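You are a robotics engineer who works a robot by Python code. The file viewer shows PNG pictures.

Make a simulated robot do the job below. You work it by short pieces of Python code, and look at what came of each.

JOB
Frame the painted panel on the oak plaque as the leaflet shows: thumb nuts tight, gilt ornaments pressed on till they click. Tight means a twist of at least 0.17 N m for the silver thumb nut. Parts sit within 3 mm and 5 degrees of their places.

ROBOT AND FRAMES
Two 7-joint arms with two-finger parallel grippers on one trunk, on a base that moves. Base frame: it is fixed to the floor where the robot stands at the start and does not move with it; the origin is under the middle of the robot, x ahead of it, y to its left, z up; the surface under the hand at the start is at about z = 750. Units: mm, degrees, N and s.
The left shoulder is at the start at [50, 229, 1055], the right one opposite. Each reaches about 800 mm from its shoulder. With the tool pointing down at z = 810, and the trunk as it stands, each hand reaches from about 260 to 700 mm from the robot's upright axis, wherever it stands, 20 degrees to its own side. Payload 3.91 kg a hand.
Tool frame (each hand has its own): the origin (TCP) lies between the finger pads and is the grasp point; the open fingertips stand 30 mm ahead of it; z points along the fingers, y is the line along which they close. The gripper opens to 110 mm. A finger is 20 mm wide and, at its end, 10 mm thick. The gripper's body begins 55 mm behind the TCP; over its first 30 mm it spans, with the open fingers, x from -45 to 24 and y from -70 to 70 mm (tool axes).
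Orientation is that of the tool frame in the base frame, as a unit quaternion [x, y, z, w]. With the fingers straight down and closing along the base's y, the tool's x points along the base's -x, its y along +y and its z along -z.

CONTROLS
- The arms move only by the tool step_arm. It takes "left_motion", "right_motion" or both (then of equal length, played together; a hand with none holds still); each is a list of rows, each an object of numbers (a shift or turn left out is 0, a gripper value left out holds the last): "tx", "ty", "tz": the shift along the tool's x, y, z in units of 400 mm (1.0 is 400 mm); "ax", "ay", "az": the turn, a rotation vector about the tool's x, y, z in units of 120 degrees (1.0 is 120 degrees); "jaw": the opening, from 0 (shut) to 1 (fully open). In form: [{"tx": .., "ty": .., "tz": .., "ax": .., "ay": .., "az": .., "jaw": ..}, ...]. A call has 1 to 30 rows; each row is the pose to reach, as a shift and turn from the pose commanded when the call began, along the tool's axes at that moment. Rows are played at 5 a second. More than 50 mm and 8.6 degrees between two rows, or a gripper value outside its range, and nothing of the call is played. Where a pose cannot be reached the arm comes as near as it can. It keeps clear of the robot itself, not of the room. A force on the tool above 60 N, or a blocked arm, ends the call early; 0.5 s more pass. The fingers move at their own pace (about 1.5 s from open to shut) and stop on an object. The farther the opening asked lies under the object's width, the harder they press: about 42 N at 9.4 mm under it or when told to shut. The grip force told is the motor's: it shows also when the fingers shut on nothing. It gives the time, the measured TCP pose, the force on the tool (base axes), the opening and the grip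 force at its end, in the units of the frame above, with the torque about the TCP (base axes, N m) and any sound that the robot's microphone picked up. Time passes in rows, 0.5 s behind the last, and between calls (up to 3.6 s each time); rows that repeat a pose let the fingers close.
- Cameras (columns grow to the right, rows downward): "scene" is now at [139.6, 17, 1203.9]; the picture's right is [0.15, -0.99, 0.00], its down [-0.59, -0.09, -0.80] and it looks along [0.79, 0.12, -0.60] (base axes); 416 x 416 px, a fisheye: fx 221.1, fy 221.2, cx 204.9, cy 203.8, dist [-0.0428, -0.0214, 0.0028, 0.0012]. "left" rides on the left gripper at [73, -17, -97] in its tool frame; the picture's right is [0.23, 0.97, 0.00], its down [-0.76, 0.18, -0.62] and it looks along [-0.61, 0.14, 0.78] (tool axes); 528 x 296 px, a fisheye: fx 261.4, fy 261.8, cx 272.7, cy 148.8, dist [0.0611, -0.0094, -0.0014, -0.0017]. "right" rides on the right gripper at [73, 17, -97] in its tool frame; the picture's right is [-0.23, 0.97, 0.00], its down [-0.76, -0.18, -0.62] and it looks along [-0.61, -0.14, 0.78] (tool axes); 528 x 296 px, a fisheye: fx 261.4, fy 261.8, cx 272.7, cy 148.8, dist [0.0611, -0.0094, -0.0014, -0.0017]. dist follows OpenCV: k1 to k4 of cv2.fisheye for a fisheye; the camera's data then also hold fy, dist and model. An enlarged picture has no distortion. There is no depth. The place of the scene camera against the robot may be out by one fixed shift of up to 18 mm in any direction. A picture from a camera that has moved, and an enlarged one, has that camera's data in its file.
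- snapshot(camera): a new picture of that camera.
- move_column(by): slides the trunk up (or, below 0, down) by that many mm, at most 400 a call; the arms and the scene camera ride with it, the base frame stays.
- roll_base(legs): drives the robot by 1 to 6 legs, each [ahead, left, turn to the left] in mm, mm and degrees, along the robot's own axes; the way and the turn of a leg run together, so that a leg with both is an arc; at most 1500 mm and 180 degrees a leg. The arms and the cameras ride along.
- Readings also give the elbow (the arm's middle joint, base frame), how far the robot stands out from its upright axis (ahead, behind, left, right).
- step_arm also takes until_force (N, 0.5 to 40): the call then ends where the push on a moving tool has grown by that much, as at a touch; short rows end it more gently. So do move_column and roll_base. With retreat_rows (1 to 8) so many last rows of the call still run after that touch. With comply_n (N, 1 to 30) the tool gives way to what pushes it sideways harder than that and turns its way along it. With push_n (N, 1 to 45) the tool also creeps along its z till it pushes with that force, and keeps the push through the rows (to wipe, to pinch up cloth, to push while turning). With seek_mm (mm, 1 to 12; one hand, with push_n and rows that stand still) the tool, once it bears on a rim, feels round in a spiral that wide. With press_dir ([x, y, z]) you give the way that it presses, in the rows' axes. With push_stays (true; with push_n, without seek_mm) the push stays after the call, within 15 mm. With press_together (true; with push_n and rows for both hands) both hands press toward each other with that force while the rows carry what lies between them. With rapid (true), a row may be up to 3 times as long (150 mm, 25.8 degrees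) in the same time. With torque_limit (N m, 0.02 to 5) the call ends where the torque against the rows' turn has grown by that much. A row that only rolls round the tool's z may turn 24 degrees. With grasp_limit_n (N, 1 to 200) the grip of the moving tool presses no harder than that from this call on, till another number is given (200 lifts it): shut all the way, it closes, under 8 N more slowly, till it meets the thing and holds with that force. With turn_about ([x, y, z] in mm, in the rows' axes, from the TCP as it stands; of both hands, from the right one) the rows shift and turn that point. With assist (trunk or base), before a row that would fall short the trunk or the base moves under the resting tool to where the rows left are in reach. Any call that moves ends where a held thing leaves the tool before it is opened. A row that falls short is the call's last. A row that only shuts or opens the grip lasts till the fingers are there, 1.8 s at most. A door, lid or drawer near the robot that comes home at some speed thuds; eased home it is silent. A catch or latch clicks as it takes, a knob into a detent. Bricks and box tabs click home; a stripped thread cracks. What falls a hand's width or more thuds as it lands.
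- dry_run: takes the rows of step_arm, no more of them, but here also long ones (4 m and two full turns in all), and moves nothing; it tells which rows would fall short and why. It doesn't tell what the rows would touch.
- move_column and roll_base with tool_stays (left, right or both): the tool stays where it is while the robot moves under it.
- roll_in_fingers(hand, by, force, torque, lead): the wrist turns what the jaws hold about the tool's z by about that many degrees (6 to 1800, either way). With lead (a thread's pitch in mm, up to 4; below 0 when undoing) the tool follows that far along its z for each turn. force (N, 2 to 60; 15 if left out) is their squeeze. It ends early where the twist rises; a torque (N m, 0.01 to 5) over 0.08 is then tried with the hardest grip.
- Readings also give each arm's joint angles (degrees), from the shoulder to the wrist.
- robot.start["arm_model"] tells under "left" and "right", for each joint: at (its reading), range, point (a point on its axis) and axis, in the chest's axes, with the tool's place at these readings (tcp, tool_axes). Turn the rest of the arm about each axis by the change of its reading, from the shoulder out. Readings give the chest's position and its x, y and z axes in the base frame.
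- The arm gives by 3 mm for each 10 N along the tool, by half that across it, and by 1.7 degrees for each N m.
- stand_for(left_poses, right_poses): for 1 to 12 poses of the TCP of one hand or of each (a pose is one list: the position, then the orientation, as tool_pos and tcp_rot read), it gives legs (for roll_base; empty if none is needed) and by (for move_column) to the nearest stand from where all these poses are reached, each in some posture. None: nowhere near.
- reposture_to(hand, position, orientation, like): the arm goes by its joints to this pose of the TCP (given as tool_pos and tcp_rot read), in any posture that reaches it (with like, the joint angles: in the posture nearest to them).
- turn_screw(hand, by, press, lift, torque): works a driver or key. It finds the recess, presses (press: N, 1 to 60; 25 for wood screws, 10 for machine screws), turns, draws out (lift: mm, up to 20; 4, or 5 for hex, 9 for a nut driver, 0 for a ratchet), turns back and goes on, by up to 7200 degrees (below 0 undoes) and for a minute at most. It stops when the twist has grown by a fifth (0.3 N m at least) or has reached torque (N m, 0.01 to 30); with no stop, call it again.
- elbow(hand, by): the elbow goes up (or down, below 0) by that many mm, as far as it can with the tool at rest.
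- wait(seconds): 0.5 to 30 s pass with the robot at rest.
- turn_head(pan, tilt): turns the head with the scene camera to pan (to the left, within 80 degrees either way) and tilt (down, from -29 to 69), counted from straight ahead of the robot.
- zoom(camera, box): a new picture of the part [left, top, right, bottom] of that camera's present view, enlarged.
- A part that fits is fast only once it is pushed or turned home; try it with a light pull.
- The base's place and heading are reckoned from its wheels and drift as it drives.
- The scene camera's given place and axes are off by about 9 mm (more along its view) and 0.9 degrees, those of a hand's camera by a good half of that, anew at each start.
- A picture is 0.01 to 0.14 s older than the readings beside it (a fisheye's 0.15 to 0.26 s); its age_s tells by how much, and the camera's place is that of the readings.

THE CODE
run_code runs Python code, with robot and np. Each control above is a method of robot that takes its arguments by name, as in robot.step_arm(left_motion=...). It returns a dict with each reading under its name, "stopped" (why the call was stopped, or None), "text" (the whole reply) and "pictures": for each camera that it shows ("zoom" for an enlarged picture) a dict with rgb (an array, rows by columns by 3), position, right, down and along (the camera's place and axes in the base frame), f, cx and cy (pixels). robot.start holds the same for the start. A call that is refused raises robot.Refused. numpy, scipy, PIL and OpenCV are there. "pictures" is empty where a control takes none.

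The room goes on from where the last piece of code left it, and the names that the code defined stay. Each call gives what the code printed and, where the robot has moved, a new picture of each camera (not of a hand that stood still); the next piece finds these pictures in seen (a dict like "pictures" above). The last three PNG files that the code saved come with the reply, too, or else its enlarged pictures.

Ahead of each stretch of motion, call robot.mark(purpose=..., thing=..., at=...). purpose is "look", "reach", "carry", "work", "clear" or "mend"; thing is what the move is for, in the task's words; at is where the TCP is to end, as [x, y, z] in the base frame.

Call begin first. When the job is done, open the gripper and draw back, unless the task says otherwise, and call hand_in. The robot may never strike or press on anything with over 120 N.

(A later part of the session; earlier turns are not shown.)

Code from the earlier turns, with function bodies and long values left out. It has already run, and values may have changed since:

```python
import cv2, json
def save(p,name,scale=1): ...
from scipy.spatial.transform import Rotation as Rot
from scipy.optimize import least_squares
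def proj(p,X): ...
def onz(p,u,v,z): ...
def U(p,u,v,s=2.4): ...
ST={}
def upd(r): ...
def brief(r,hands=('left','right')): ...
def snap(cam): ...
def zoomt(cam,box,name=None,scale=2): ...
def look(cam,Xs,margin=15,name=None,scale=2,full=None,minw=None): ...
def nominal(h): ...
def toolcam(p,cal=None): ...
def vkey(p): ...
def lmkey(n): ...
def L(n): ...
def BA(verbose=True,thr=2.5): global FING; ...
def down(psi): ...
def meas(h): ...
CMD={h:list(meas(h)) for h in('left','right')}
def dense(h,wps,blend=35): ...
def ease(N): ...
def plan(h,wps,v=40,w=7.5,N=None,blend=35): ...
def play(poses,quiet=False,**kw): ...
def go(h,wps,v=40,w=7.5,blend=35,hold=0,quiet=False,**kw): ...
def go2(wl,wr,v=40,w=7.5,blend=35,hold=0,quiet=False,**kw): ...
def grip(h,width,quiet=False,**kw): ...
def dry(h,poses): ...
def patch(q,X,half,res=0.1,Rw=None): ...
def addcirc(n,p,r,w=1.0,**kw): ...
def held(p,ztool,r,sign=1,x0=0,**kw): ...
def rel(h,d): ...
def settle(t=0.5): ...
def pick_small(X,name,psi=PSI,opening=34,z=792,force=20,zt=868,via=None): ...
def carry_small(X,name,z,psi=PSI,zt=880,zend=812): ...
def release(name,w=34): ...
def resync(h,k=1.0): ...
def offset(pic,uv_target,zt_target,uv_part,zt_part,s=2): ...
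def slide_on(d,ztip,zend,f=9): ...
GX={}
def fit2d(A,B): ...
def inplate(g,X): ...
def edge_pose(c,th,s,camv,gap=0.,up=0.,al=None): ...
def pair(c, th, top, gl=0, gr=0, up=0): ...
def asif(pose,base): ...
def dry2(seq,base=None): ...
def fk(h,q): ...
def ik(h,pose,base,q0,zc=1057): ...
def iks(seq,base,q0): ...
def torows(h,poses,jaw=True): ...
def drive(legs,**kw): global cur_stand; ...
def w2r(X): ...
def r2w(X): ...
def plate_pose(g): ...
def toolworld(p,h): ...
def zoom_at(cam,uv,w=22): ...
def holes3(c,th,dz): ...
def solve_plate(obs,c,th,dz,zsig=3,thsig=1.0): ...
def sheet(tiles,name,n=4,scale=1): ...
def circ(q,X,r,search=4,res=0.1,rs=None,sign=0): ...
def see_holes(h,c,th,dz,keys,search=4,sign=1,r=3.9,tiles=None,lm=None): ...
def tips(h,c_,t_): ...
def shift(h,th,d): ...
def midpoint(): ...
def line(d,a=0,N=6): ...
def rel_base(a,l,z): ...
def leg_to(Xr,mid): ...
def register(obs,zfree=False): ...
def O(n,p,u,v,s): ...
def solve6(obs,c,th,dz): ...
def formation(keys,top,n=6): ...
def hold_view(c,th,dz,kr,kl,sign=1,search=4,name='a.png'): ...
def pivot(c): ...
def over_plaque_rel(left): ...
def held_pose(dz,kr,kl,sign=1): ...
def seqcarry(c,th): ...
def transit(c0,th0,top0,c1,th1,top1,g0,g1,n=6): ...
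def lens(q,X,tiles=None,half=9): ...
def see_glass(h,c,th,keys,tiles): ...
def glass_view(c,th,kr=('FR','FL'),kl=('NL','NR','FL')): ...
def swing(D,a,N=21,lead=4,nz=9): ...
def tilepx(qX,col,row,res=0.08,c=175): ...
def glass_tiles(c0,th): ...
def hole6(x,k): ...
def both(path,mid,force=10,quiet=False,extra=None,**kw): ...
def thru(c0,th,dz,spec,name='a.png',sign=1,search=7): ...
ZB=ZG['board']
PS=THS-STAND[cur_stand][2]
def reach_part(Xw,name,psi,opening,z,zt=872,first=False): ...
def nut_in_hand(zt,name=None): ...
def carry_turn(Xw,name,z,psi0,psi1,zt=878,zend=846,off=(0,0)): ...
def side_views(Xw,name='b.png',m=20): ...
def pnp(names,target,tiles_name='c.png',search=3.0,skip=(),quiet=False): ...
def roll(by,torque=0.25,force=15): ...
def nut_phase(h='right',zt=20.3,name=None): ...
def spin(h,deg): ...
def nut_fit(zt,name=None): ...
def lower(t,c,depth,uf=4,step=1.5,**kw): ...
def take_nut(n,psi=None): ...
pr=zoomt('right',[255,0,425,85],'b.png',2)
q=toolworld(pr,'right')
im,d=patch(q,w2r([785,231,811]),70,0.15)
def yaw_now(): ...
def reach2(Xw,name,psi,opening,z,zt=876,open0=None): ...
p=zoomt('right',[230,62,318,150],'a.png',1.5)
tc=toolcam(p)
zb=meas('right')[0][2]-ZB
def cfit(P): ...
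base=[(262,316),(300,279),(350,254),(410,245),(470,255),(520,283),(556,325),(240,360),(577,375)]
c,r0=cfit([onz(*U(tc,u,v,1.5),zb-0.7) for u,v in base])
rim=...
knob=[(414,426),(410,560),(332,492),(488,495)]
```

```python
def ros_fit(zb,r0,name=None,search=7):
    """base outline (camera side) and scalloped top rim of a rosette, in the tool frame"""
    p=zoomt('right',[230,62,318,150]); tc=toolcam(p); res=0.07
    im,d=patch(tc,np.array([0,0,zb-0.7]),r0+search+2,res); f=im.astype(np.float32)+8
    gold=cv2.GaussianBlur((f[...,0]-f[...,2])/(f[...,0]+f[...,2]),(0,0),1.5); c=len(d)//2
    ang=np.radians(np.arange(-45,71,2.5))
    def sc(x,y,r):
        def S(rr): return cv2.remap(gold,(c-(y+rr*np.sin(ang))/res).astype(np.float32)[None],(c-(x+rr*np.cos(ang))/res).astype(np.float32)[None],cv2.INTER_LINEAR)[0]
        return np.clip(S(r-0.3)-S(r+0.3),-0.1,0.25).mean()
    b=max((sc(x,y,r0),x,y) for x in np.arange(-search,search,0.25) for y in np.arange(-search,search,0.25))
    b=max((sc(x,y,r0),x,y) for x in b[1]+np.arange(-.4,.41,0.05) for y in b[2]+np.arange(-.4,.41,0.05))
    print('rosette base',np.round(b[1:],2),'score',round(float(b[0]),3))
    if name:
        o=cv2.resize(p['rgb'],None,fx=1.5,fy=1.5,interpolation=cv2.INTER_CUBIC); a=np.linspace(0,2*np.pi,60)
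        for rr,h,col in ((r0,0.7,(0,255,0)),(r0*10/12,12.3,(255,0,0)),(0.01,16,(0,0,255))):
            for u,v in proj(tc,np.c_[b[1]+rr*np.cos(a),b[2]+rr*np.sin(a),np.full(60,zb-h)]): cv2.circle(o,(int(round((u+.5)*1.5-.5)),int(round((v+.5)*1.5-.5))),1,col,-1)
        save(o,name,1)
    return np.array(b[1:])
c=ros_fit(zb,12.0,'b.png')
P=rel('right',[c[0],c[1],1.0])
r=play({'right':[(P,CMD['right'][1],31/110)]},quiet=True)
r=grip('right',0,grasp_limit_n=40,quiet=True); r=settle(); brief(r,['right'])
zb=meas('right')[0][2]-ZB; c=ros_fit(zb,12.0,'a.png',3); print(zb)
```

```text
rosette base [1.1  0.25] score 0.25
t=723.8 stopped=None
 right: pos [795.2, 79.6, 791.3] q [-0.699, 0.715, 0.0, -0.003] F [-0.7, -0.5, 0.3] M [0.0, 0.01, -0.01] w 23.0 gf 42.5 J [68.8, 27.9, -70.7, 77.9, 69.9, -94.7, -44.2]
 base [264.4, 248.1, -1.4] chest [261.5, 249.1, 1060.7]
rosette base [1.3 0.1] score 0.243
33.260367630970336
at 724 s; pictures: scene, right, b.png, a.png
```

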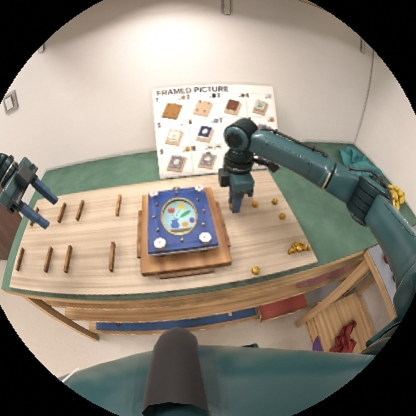

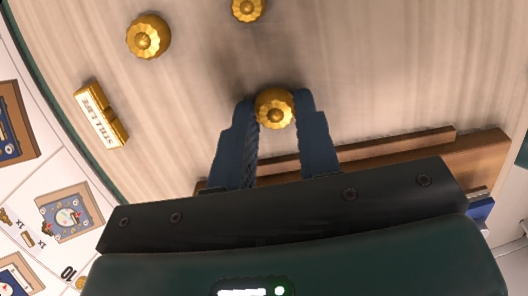

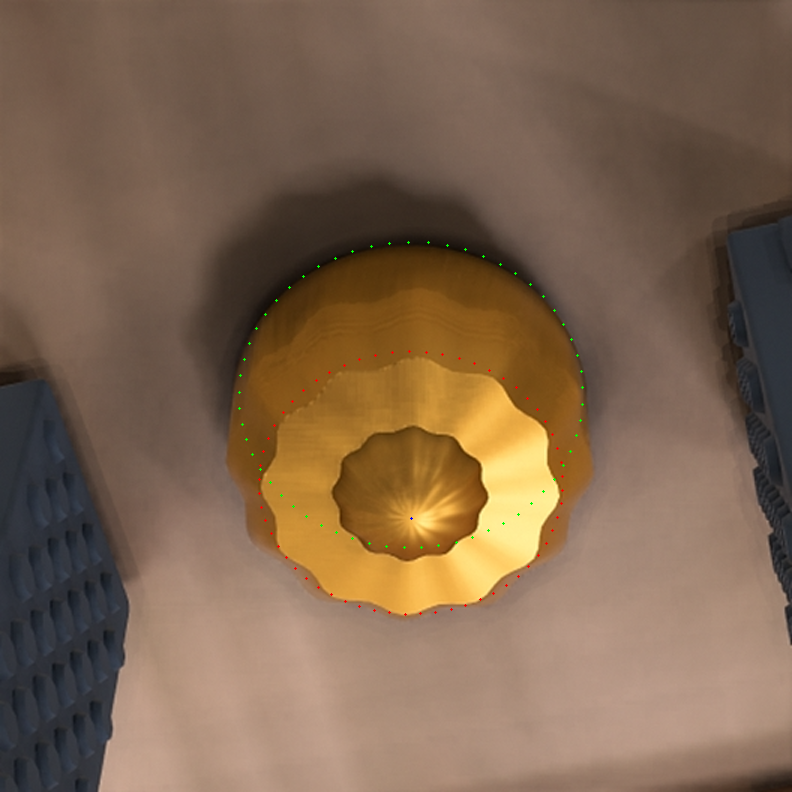

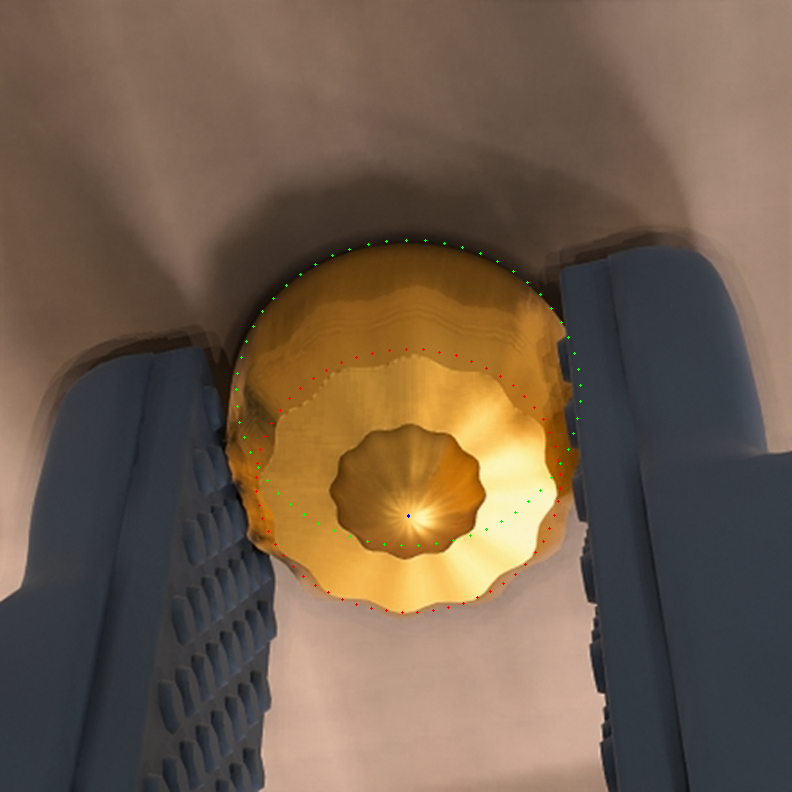

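```python
rc=np.array([1.1,0.1]); zbot=33.3; ZP=L('peg_L2')[2]
r=carry_turn(L('peg_L2'),'big gilt rosette',ZP+zbot+4,PS+90,PS+90,zt=874,off=rc,zend=843)
t,obs=pnp(['peg_T','peg_B','peg_L1','peg_L3','peg_R1','peg_R2','peg_R3'],'peg_L2')
c=ros_fit(zbot,12.0,'a.png',3)
```

```text
t=727.0 stopped=None
 right: pos [749.8, 293.8, 856.7] q [-0.697, 0.717, 0.002, 0.002] F [1.2, -0.2, 1.0] M [-0.03, 0.03, 0.0] w 23.0 gf 41.6 J [76.6, -0.3, -72.2, 70.5, 71.2, -101.5, -23.2]
 base [264.4, 248.1, -1.4] chest [261.4, 250.6, 1058.0]
peg_T [-0.84 -0.96] 2.45 | peg_L1 [-0.78 -0.24] 1.98 | peg_L3 [-1.26 -0.18] 2.71 | 
fit [-1.14 -0.74  0.93  0.02  0.02 -0.15] res [ 0.    0.19 -0.07 -0.18  0.05 -0.03]
target in tool [ 2.96 -1.16 38.91]
rosette base [ 1.5 -0. ] score 0.25
at 727 s; pictures: scene, right, c.png, a.png
```

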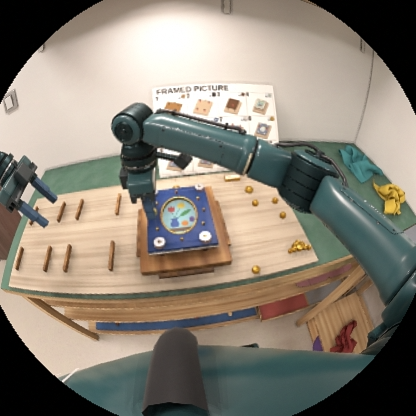

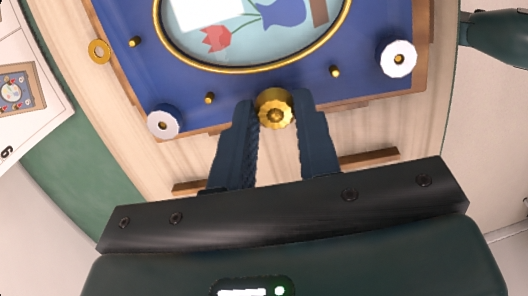

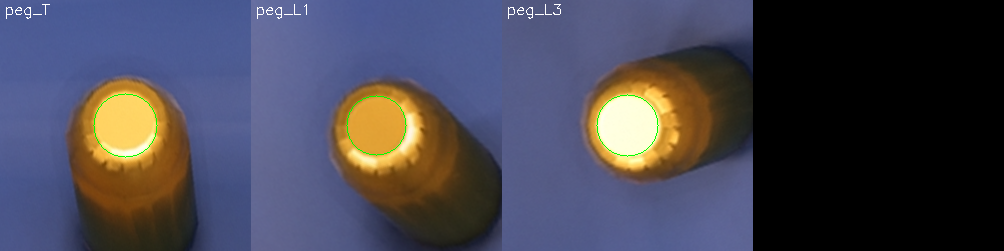

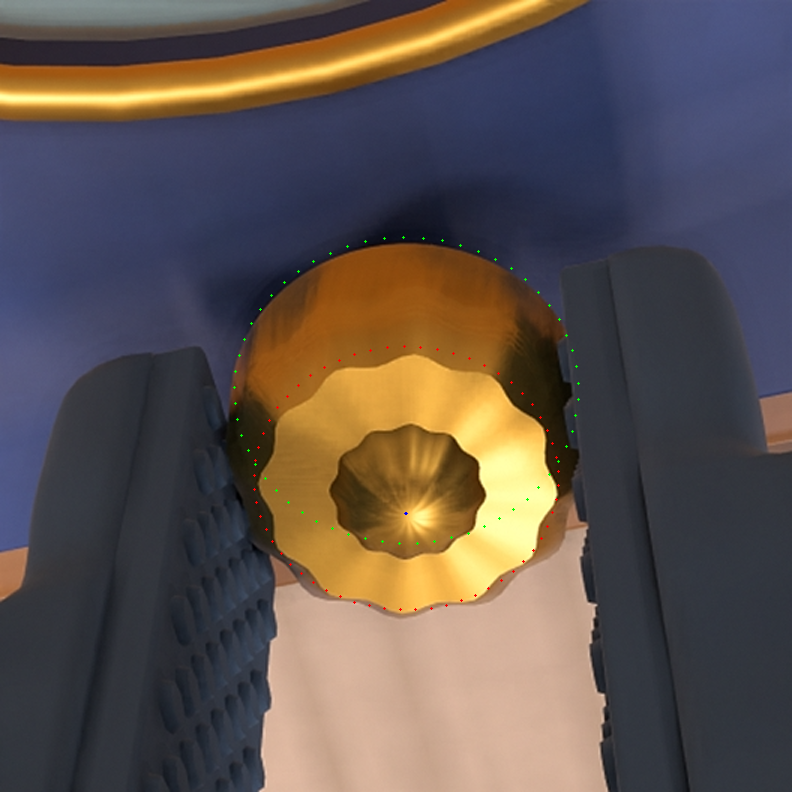

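```python
r=lower(t,rc,t[2]-zbot+7.5,step=1.3)
r=settle(); brief(r,['right'])
t,obs=pnp(['peg_T','peg_L1','peg_L3'],'peg_L2')
print('depth on the peg',zbot-t[2])
p=zoomt('right',[230,62,318,150],'a.png',1)
print([k for k in r.keys()])
```

```text
t=729.8 stopped=None
 right: pos [751.1, 290.5, 842.6] q [-0.697, 0.717, 0.002, 0.002] F [-0.9, -0.1, 2.4] M [0.0, -0.01, -0.02] w 23.0 gf 41.7 J [75.4, 0.1, -72.9, 70.3, 70.3, -100.3, -23.7]
 base [264.4, 248.1, -1.4] chest [261.3, 250.6, 1058.0]
 right joints allow a turn about the tool's z of: [200.0, -150.0]
t=730.3 stopped=None
 right: pos [751.1, 290.5, 842.8] q [-0.697, 0.717, 0.002, 0.002] F [-0.3, -0.3, 1.1] M [0.02, 0.03, -0.06] w 23.0 gf 42.2 J [75.4, 0.1, -72.9, 70.4, 70.3, -100.3, -23.7]
 base [264.4, 248.1, -1.4] chest [261.3, 250.6, 1058.0]
peg_T [-1.62 -1.98] 2.28 | peg_L1 [-1.32 -1.62] 1.97 | peg_L3 [-1.08 -1.56] 2.85 | 
fit [-1.16 -1.61 -0.2   0.03  0.02 -0.16] res [ 0.01  0.22 -0.11 -0.18  0.09 -0.04]
target in tool [ 0.48  0.22 26.15]
depth on the peg 7.153625965146105
['stopped', 'text', 'time_s', 'left_tool_pos', 'left_tcp_rot', 'left_force', 'left_mean force', 'left_moment', 'left_gripper_width', 'left_finger_force', 'left_joint angles', 'left_elbow', 'right_tool_pos', 'right_tcp_rot', 'right_force', 'right_mean force', 'right_moment', 'right_gripper_width', 'right_finger_force', 'right_joint angles', 'right_elbow', 'trunk travel left (down, up)', 'robot x, y, heading', 'stands out', 'chest position', 'chest axes', 'head pan, tilt', 'pictures']
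at 730 s; pictures: scene, right, c.png, a.png
```

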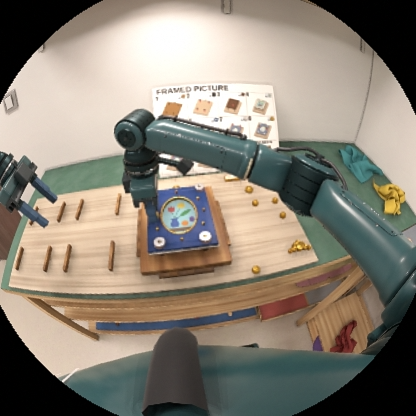

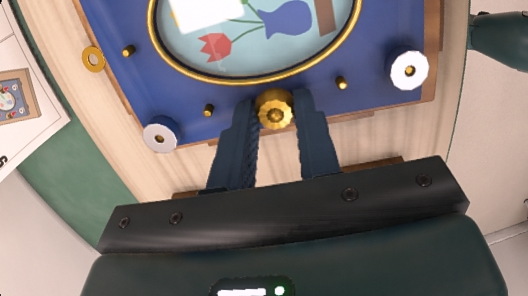

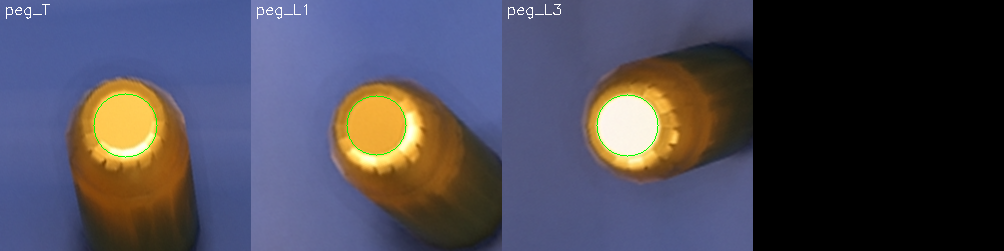

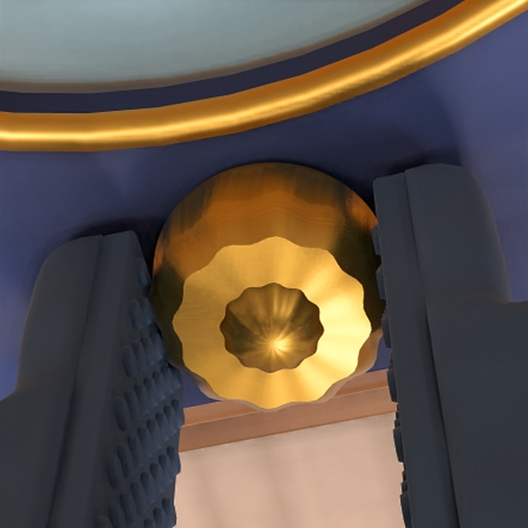

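```python
def tell(r): print('\n'.join(l for l in r['text'].split('\n') if not l.startswith(('left','chest','head','trunk','robot x','stands','right_elbow','right_joint','right_tcp'))))
p=CMD['right'][0]; robot.mark(purpose='work',thing='big gilt rosette',at=[float(p[0]),float(p[1]),842.0])
r=upd(robot.step_arm(right_motion=[{'tz':0.0}]*8,push_n=20)); tell(r); resync('right')
t,obs=pnp(['peg_T','peg_L1','peg_L3'],'peg_L2',tiles_name=None)
print('depth on the peg',zbot-t[2])
p=zoomt('right',[230,62,318,150],'a.png',1)
```

```text
time_s: 732.0
right_tool_pos: [751.3, 290.9, 842.6]
right_force: [-0.3, -1.3, 19.9]
right_mean force: [-0.62, -2.28, 16.92]
right_moment: [-0.14, 0.11, 0.0]
right_gripper_width: 23.0
right_finger_force: 42.6
right joints allow a turn about the tool's z of: [200.0, -150.0]
heard: snap
peg_T [-0.72 -1.26] 2.24 | peg_L1 [-0.6  -0.54] 1.95 | peg_L3 [-0.9  -0.48] 2.88 | 
fit [-0.84 -0.98  0.64  0.03  0.02 -0.17] res [ 0.01  0.22 -0.11 -0.2   0.08 -0.04]
target in tool [ 0.25  0.18 25.11]
depth on the peg 8.191509324220945
at 732 s; pictures: scene, a.png
```

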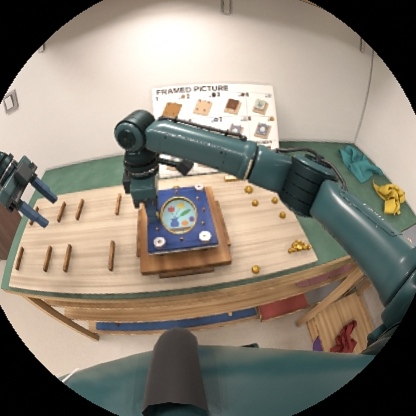

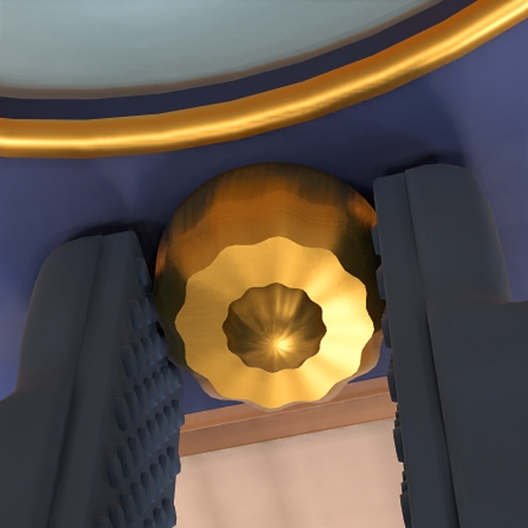

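```python
r=settle(); brief(r,['right'])
Fz=r['right_mean force'][2]; print(Fz)
up=0.3*max(Fz,0)+1.0
r=upd(robot.step_arm(right_motion=[{'tz':-up*0.7/400},{'tz':-up/400},{'tz':-up/400},{'tz':-up/400}])); tell(r)
t,obs=pnp(['peg_T','peg_L1','peg_L3'],'peg_L2',tiles_name=None)
print('depth on the peg',zbot-t[2])
```

```text
t=732.5 stopped=None
 right: pos [751.3, 290.9, 842.6] q [-0.697, 0.717, 0.001, 0.003] F [-0.8, -2.3, 18.5] M [-0.13, 0.11, 0.0] w 23.0 gf 41.9 J [75.2, 0.1, -72.9, 70.2, 70.0, -100.1, -23.8]
 base [264.4, 248.1, -1.4] chest [259.9, 250.0, 1058.1]
19.53
time_s: 733.4
right_tool_pos: [751.4, 291.0, 842.6]
right_force: [-1.9, -2.7, 8.2]
right_mean force: [-1.32, -3.13, 7.63]
right_moment: [-0.08, 0.07, -0.03]
right_gripper_width: 23.0
right_finger_force: 42.0
right joints allow a turn about the tool's z of: [200.0, -150.0]
peg_T [-0.72 -1.44] 2.26 | peg_L1 [-0.54 -0.66] 1.99 | peg_L3 [-0.9  -0.42] 2.85 | 
fit [-0.81 -1.06  0.75  0.03  0.03 -0.24] res [ 0.01  0.25 -0.1  -0.17  0.07 -0.07]
target in tool [ 0.32  0.21 25.  ]
depth on the peg 8.298478886562087
at 733 s; pictures: scene, 778_zoom.png, 779_zoom.png, 780_zoom.png
```

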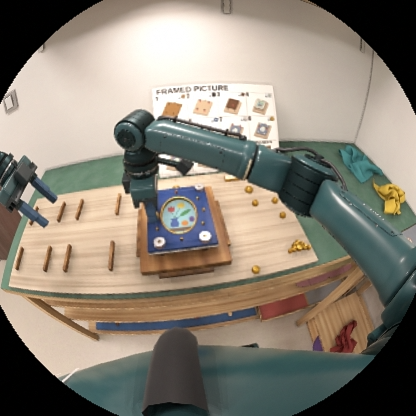

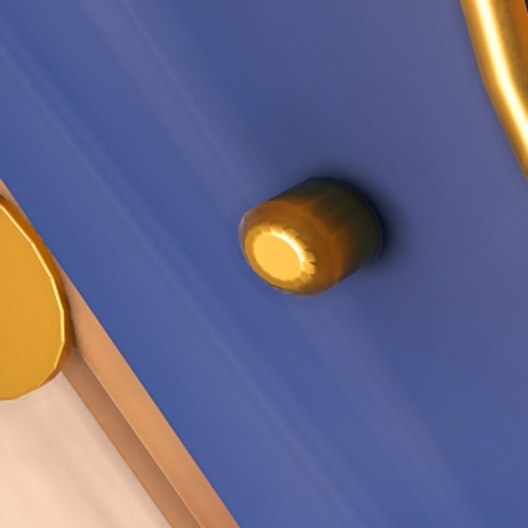

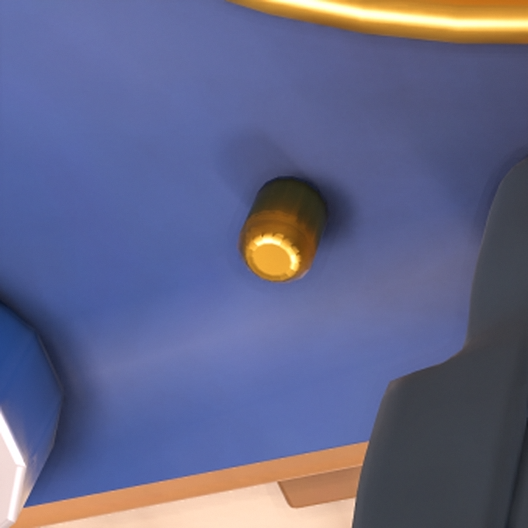

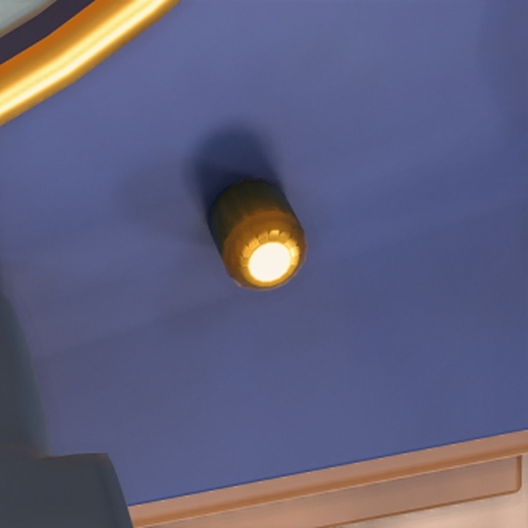

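```python
up=5.5
r=upd(robot.step_arm(right_motion=[{'tz':-up*0.7/400},{'tz':-up/400},{'tz':-up/400},{'tz':-up/400}])); tell(r)
t,obs=pnp(['peg_T','peg_L1','peg_L3'],'peg_L2',tiles_name='c.png')
print('depth on the peg',zbot-t[2])
```

```text
time_s: 734.3
right_tool_pos: [751.4, 291.0, 842.6]
right_force: [-1.1, 0.9, -5.4]
right_mean force: [0.11, 0.83, -5.27]
right_moment: [0.0, 0.01, -0.03]
right_gripper_width: 23.0
right_finger_force: 42.1
right joints allow a turn about the tool's z of: [200.0, -150.0]
peg_T [-0.84 -1.32] 2.26 | peg_L1 [-0.6  -0.54] 1.98 | peg_L3 [-0.9 -0.3] 2.85 | 
fit [-0.82 -0.9   0.65  0.03  0.03 -0.26] res [ 0.01  0.26 -0.1  -0.19  0.08 -0.07]
target in tool [ 0.27  0.2  25.1 ]
depth on the peg 8.199574528905696
at 734 s; pictures: scene, c.png
```

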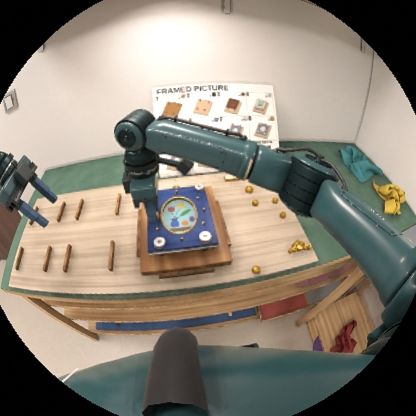

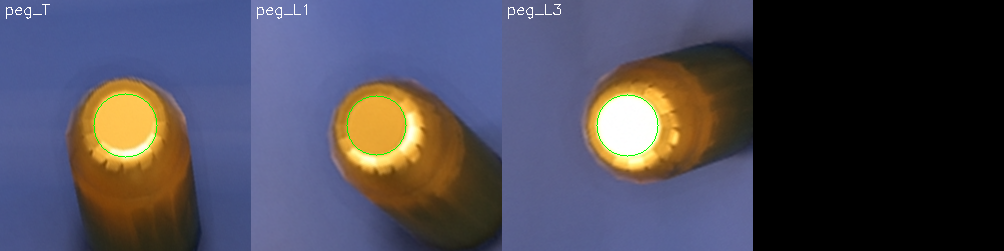

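```python
ZN=821.0
def nut_det(q,X,search=3.0,res=0.08):
    half=12.4+search+1; im,d=patch(q,X,half,res); g=cv2.GaussianBlur(np.sqrt(im.astype(np.float32)+4),(0,0),1.3)
    gx=cv2.Sobel(g,cv2.CV_32F,1,0);gy=cv2.Sobel(g,cv2.CV_32F,0,1); c=len(d)//2; m=int(search/res)
    v=X-q['position']; sh=v[:2]/abs(v[2])   # a point lower by dz appears shifted by -sh*dz
    def acc(Pts,Ns):
        A=np.zeros((2*m+1,2*m+1),np.float32)
        for (x,y),(nx,ny) in zip(Pts,Ns):
            oy=int(round(-x/res));ox=int(round(-y/res)); sl=(slice(c+oy-m,c+oy+m+1),slice(c+ox-m,c+ox+m+1))
            A+=np.sqrt(np.linalg.norm(gy[sl]*nx+gx[sl]*ny,axis=2))
        return A/len(Pts)
    a=np.linspace(0,2*np.pi,36,endpoint=False); N=np.c_[np.cos(a),np.sin(a)]
    A0=acc(N*4.0,N)*0.5+acc(N*3.3-sh*0.7,N)*0.5; best=None
    for ph in np.arange(0,30,2.5):
        P=[];Ns=[]
        for k in range(12):
            b=np.radians(ph+30*k); n=np.array([np.cos(b),np.sin(b)]); tt=np.array([-n[1],n[0]])
            for s in(-1.8,0,1.8): P.append(n*11.4+tt*s);Ns.append(n)
        A=cv2.GaussianBlur(acc(P,Ns)+A0,(0,0),1); i,j=np.unravel_index(A.argmax(),A.shape)
        if best is None or A[i,j]>best[1]: best=(np.array([X[0]+d[c+i-m],X[1]+d[c+j-m],X[2]]),A[i,j]/2,P)
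    return best
NUTOFF={}
def LX(n):
    if n.startswith('N_'): return np.r_[L('stT_'+n[2:])[:2]+NUTOFF.get(n,0),ZN]
    return L(n)
def pnp2(names,target,tiles_name='c.png',search=3.0,test=(),skip=()):
    h='right'; full=snap(h); obs=[]; T=[]; tst=[]
    for n in list(names)+list(test):
        X=w2r(LX(n)); uv=proj(toolworld(full,h),X)[0]
        if not(0<uv[0]<528 and 0<uv[1]<296): continue
        if n.startswith('N_'):
            p=zoom_at(h,uv,30); q=toolworld(p,h); Y,s,Pp=nut_det(q,X,search); im,d=patch(q,Y,15,0.12); im=im.copy(); cv2.circle(im,(125,125),int(4/0.12),(0,255,0),1)
            for x,y in Pp: cv2.circle(im,(int(round(125-y/.12)),int(round(125-x/.12))),1,(0,255,0),-1)
        else:
            p=zoom_at(h,uv); q=toolworld(p,h); Y,rr,s=circ(q,X,1.45,search=search,res=0.06,rs=np.arange(1.33,1.58,.06))
            im,d=patch(q,Y,6,0.048); im=im.copy(); cv2.circle(im,(125,125),int(rr/0.048),(0,255,0),1)
        cv2.putText(im,n,(4,14),0,0.5,(255,255,255),1); T.append(im)
        o=(n,q,proj(q,Y)[0],X,p)
        if n in test: tst.append(o)
        elif n not in skip and s>1.3: obs.append(o)
        print(n,(Y-X)[:2],round(float(s),2),end=' | ')
    if tiles_name: sheet(T,tiles_name)
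    P,R=meas(h)
    def tf(x,X): return P+Rot.from_rotvec(np.radians(x[3:])).apply(X-P)+x[:3]
    def f(x): return np.r_[np.concatenate([(proj(q,tf(x,X))[0]-uv)*np.linalg.norm(X-q['position'])/q['f']/0.2 for n,q,uv,X,p in obs]),x[:3]/1.5,x[3:]/0.15]
    s=least_squares(f,np.zeros(6),loss='soft_l1',f_scale=1.5); print('\nfit',s.x,'res',(s.fun[:-6]*0.2).round(2))
    for n,q,uv,X,p in tst:
        Xp=tf(s.x,X); print('  test',n,(onz(q,*uv,Xp[2])-Xp)[:2],'view',((X-q['position'])/abs((X-q['position'])[2]))[:2])
    global FIT; FIT=(s.x,P,R,lambda X,x=s.x: tf(x,X)); 
    Xt=tf(s.x,w2r(LX(target) if isinstance(target,str) else target)); t=R.inv().apply(Xt-P); print('target in tool',t)
    return t,obs
t,obs=pnp2(['peg_T','peg_L1','peg_L3'],'peg_L2',test=['N_FL','N_NL'])
r=release('big gilt rosette',34); resync('right'); brief(r,['right'])
```

```text
peg_T [-0.84 -1.32] 2.25 | peg_L1 [-0.6  -0.54] 1.96 | peg_L3 [-0.9 -0.3] 2.86 | N_FL [-0.8  -0.88] 1.78 | N_NL [-0.72 -1.28] 2.34 | 
fit [-0.82 -0.9   0.65  0.03  0.03 -0.26] res [ 0.01  0.26 -0.1  -0.19  0.08 -0.07]
  test N_FL [-0.42  0.02] view [0.77 0.59]
  test N_NL [ 0.48 -1.1 ] view [-0.47  0.53]
target in tool [ 0.27  0.2  25.1 ]
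t=735.3 stopped=None
 right: pos [751.5, 291.0, 843.0] q [-0.696, 0.718, 0.002, 0.002] F [-0.4, -0.8, 0.1] M [0.02, -0.01, 0.03] w 34.2 gf 0.0 J [75.3, 0.1, -72.7, 70.3, 70.1, -100.4, -23.7]
 base [264.4, 248.1, -1.4] chest [262.0, 250.2, 1056.2]
 right joints allow a turn about the tool's z of: [200.0, -150.0]
at 735 s; pictures: scene, right, c.png
```

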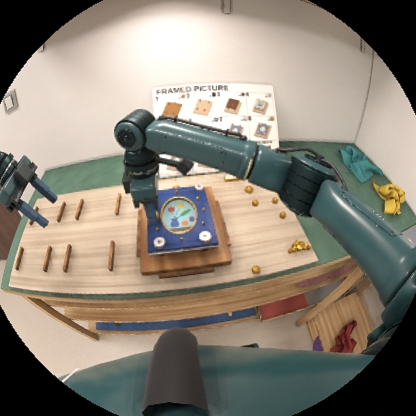

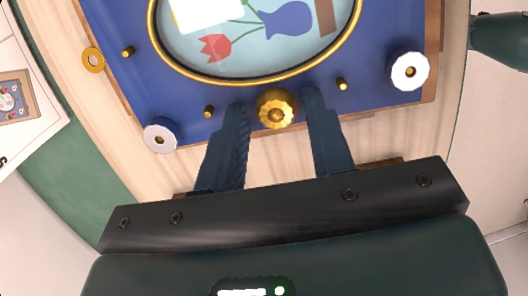

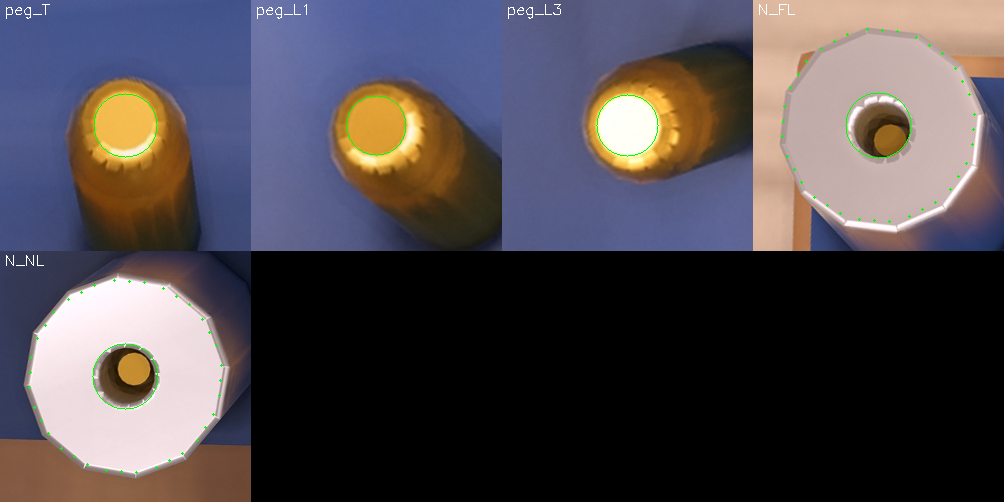

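```python
ZN=820.0; ZM=808.6
def take_ros(n,name,r0,psi,opening):
    r=reach2(GX[n],name,psi,opening,ZB+35.0,zt=872)
    zb=meas('right')[0][2]-ZB; c=ros_fit(zb,r0,'b.png')
    if np.abs(c).max()>6.5: raise RuntimeError('not centred')
    P=rel('right',[c[0]-0.2,c[1],32.7-zb+0]); P=rel('right',[c[0]-0.2,c[1],zb-32.7])
    r=play({'right':[(P,CMD['right'][1],(2*r0+7)/110)]},quiet=True)
    r=grip('right',0,quiet=True); r=settle(); brief(r,['right'])
    zb=meas('right')[0][2]-ZB; c=ros_fit(zb,r0,'a.png',3.5); print('zbot',zb); return zb,c-[0.2,0]
zbot,rc=take_ros('big2','big gilt rosette',12.0,PS+90,45)
```

```text
t=738.8 stopped=None
 right: pos [852.4, 17.2, 792.7] q [-0.697, 0.717, -0.001, 0.0] F [0.2, -0.6, -1.0] M [0.0, 0.02, 0.02] w 45.4 gf 0.0 J [72.3, 25.9, -68.9, 58.8, 69.5, -92.6, -60.4]
 base [264.4, 248.1, -1.4] chest [262.0, 250.2, 1055.9]
rosette base [2.2 1.6] score 0.25
t=740.5 stopped=None
 right: pos [849.7, 16.1, 790.8] q [-0.697, 0.717, -0.001, 0.0] F [0.0, 0.3, 0.6] M [0.01, 0.01, 0.05] w 23.1 gf 42.3 J [72.0, 26.5, -68.8, 59.8, 69.6, -92.6, -60.1]
 base [264.4, 248.1, -1.4] chest [262.0, 250.2, 1055.9]
rosette base [0.85 0.5 ] score 0.245
zbot 32.760367630970336
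at 741 s; pictures: scene, right, b.png, a.png
```

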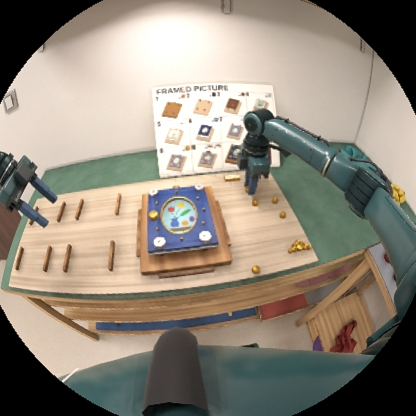

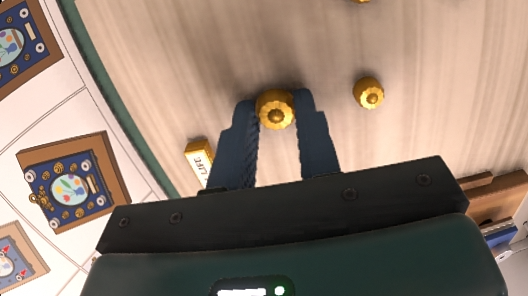

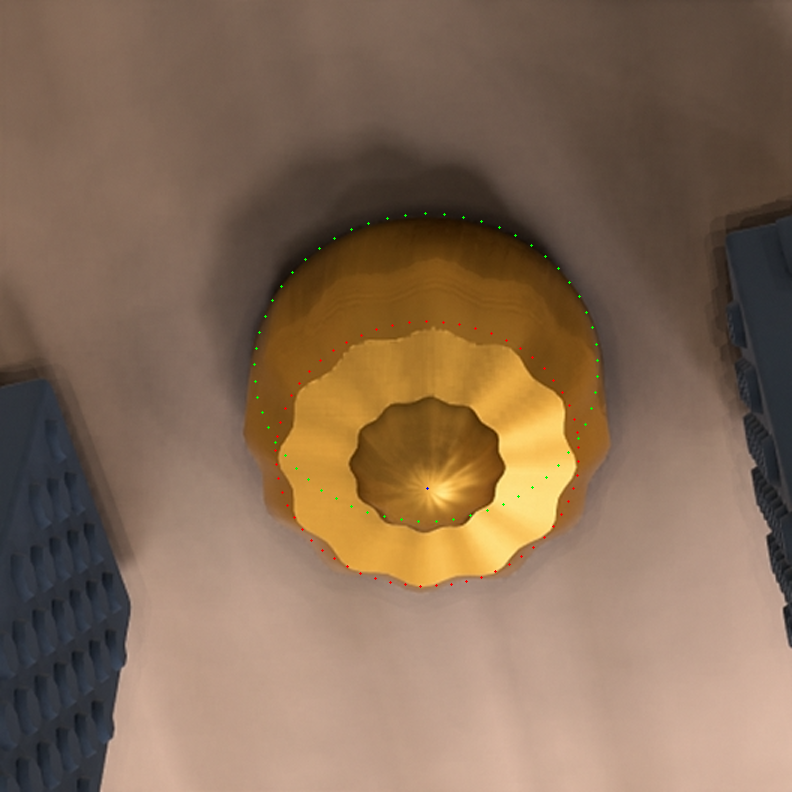

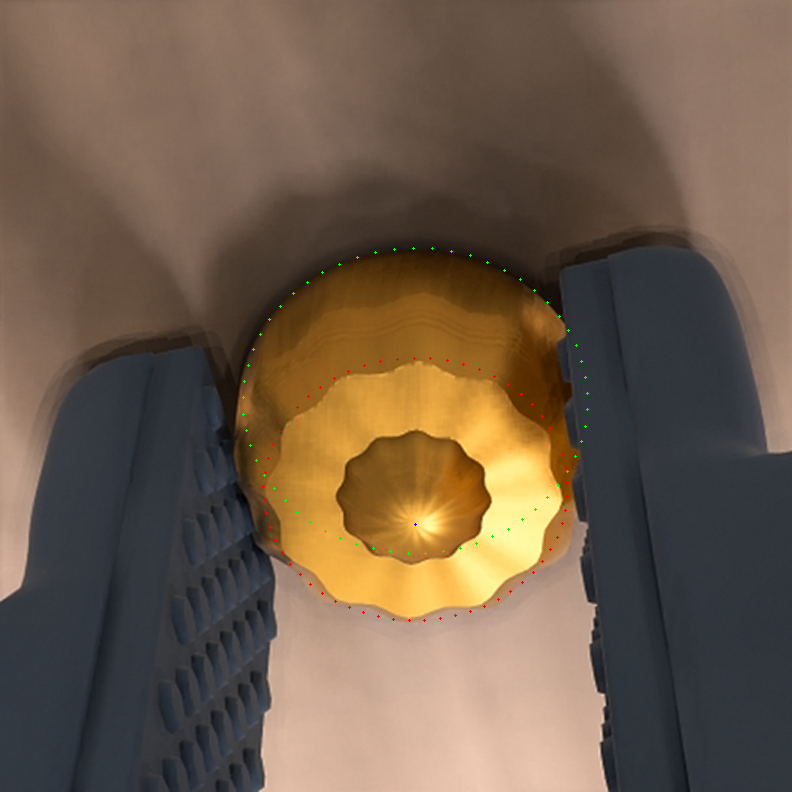

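```python
pA=zoomt('right',[5,120,140,240]); pB=zoomt('right',[0,0,80,100])
save(np.rot90(pA['rgb'],-1).copy(),'a.png',2)
r=carry_turn(L('peg_R2'),'big gilt rosette',ZP+zbot+4,PS+90,PS+90,zt=874,off=rc,zend=842)
t,obs=pnp2(['peg_R1','peg_R3'],'peg_R2',test=['N_FR','N_NR','peg_T','peg_B'])
```

```text
t=743.5 stopped=None
 right: pos [748.6, 174.2, 857.0] q [-0.697, 0.717, -0.001, 0.0] F [0.0, -0.2, 0.4] M [-0.01, 0.02, -0.01] w 23.1 gf 42.2 J [75.9, 20.0, -72.7, 87.0, 75.8, -101.4, -26.2]
 base [264.4, 248.1, -1.4] chest [262.3, 251.1, 1058.8]
peg_R1 [-0.42 -2.81] 1.95 | peg_R3 [-1.08 -2.81] 2.92 | N_FR [ 0.72 -2.24] 1.86 | N_NR [-1.36 -2.96] 2.33 | peg_T [-0.06 -2.28] 2.0 | peg_B [-1.44 -2.16] 2.28 | 
fit [-0.88 -3.33  0.98 -0.01 -0.    0.  ] res [ 0.06 -0.01 -0.06  0.03]
  test N_FR [0.93 0.63] view [0.68 0.5 ]
  test N_NR [-0.07 -0.19] view [-0.41  0.61]
  test peg_T [0.2  0.21] view [0.64 0.9 ]
  test peg_B [-0.2   0.32] view [-0.36  0.92]
target in tool [ 3.06  0.24 39.18]
at 743 s; pictures: scene, right, a.png, c.png
```

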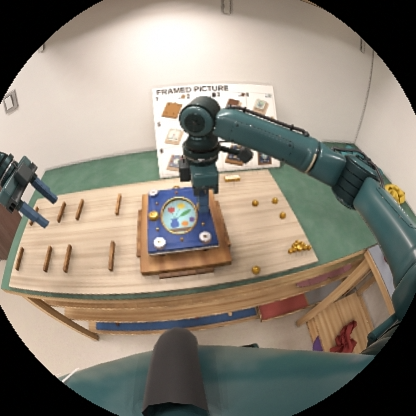

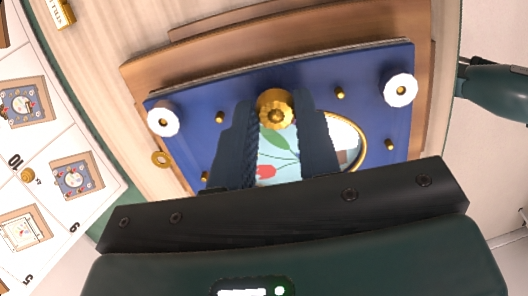

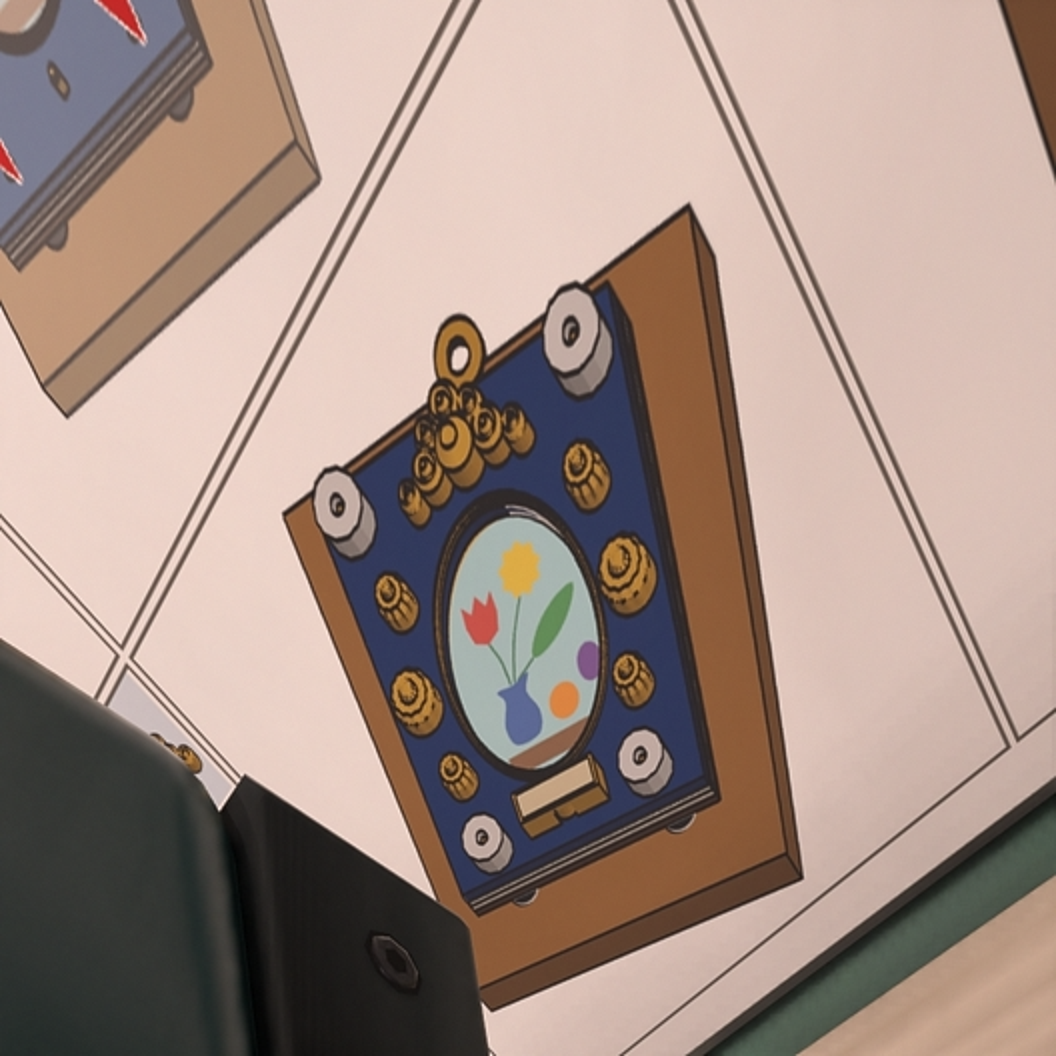

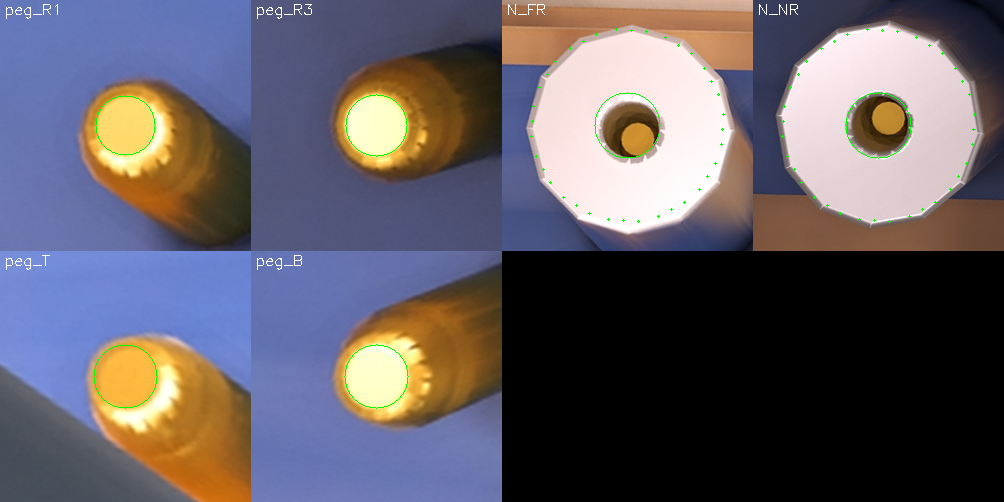

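```python
def seat(name,peg,marks,t,rc,zbot,push=20,mind=5.5):
    r=lower(t,rc,t[2]-zbot+7.5,step=1.4,quiet=True); st=r['stopped']; r=settle(); brief(r,['right'])
    t,obs=pnp2(marks,peg); dep=zbot-t[2]; print('stop:',st,'| depth on the peg',round(dep,2))
    if dep<mind: print('NOT DOWN YET'); return False,t
    return press_pull(name,peg,marks,zbot,push)
def press_pull(name,peg,marks,zbot,push=20):
    p=CMD['right'][0]; robot.mark(purpose='work',thing=name,at=[float(p[0]),float(p[1]),float(p[2]-1)])
    r=upd(robot.step_arm(right_motion=[{'tz':0.0}]*8,push_n=push)); tell(r); snapd='snap' in r['text'] or 'click' in r['text']
    if not snapd: print('NO SNAP'); resync('right'); return False,None
    up=0.5*r['right_force'][2]+1.5
    r=upd(robot.step_arm(right_motion=[{'tz':-up*f/400} for f in (0.45,0.8,1,1,1)])); tell(r)
    Fz=r['right_mean force'][2]
    if Fz>-1.5:
        up=0.42*(Fz+3.5)
        r=upd(robot.step_arm(right_motion=[{'tz':-up/400}]*3)); tell(r); Fz=r['right_mean force'][2]
    t,obs=pnp2(marks,peg); dep=zbot-t[2]; print('pull',Fz,'depth on the peg',round(dep,2)); resync('right')
    return (Fz<-1.5 and dep>7),t
ok,t=seat('big gilt rosette','peg_R2',['peg_R1','peg_R3','peg_B'],t,np.array([0.65,0.4]),zbot)
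print(ok)
```

```text
t=746.2 stopped=None
 right: pos [750.2, 173.2, 851.4] q [-0.697, 0.717, -0.001, 0.0] F [0.8, 0.7, 1.2] M [-0.03, 0.0, 0.02] w 23.1 gf 42.3 J [75.4, 20.3, -72.9, 87.2, 75.4, -101.0, -26.5]
 base [264.4, 248.1, -1.4] chest [262.3, 251.1, 1058.8]
peg_R1 [ 0.96 -1.92] 1.99 | peg_R3 [ 0.54 -1.62] 2.96 | peg_B [ 0.24 -0.96] 2.2 | 
fit [ 0.67 -2.26  0.92  0.04  0.09 -0.08] res [ 0.01  0.11  0.06  0.01 -0.05 -0.11]
target in tool [ 0.96  0.4  33.63]
stop: stopped in row 8 (right hand): the force on the tool changed by as much as was asked; the commanded pose now lies on the row's line, as far along as the tool got | depth on the peg -0.87
NOT DOWN YET
False
at 746 s; pictures: scene, right, c.png
```

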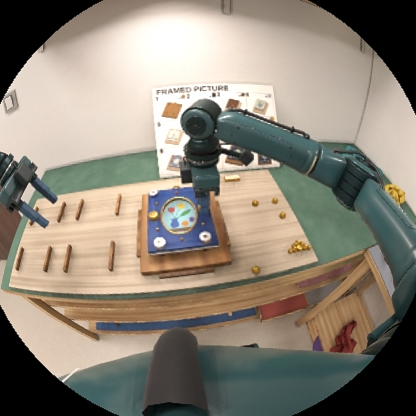

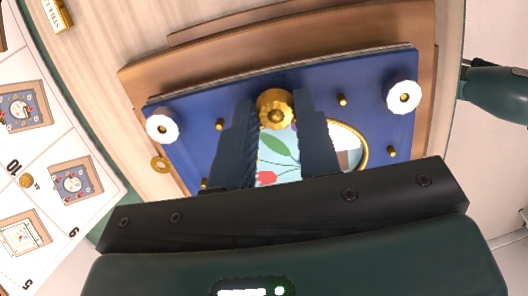

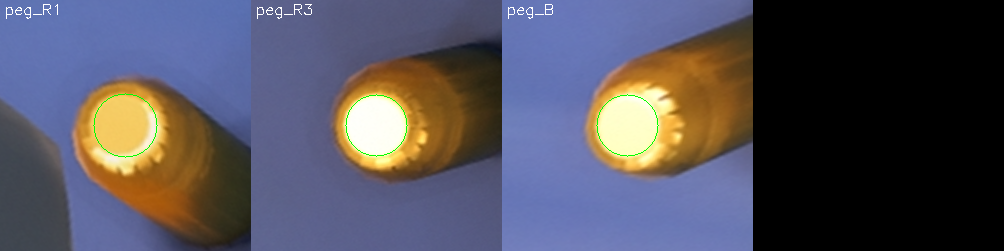

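```python
print(r['right_mean force'], ST['right_mean force'])
r=lower(t,np.array([-0.2,0.4]),8.0,step=1.2,uf=6,comply_n=1.5,quiet=True); st=r['stopped']; r=settle(); brief(r,['right'])
t,obs=pnp2(['peg_R1','peg_R3','peg_B'],'peg_R2'); print(st,zbot-t[2], r['right_mean force'])
p=zoomt('right',[230,62,318,150],'a.png',1)
```

```text
[-0.23, 0.27, 0.2] [-0.15, -0.47, 0.58]
t=748.7 stopped=None
 right: pos [749.6, 172.1, 843.3] q [-0.697, 0.717, 0.0, -0.001] F [-0.3, 1.1, 0.9] M [0.01, 0.01, 0.01] w 23.1 gf 41.3 J [74.7, 20.6, -73.2, 87.2, 74.8, -100.3, -26.7]
 base [264.4, 248.1, -1.4] chest [262.2, 251.1, 1058.8]
peg_R1 [-0.36 -2.4 ] 2.18 | peg_R3 [ 0.12 -1.98] 3.06 | peg_B [ 0.   -1.98] 1.99 | 
fit [-0.01 -1.89 -0.4   0.03  0.11 -0.05] res [-0.01  0.18  0.13 -0.09 -0.09 -0.04]
target in tool [-0.49  0.44 26.85]
None 5.912295115156251 [-0.5, -0.13, 1.64]
at 749 s; pictures: scene, right, c.png, a.png
```

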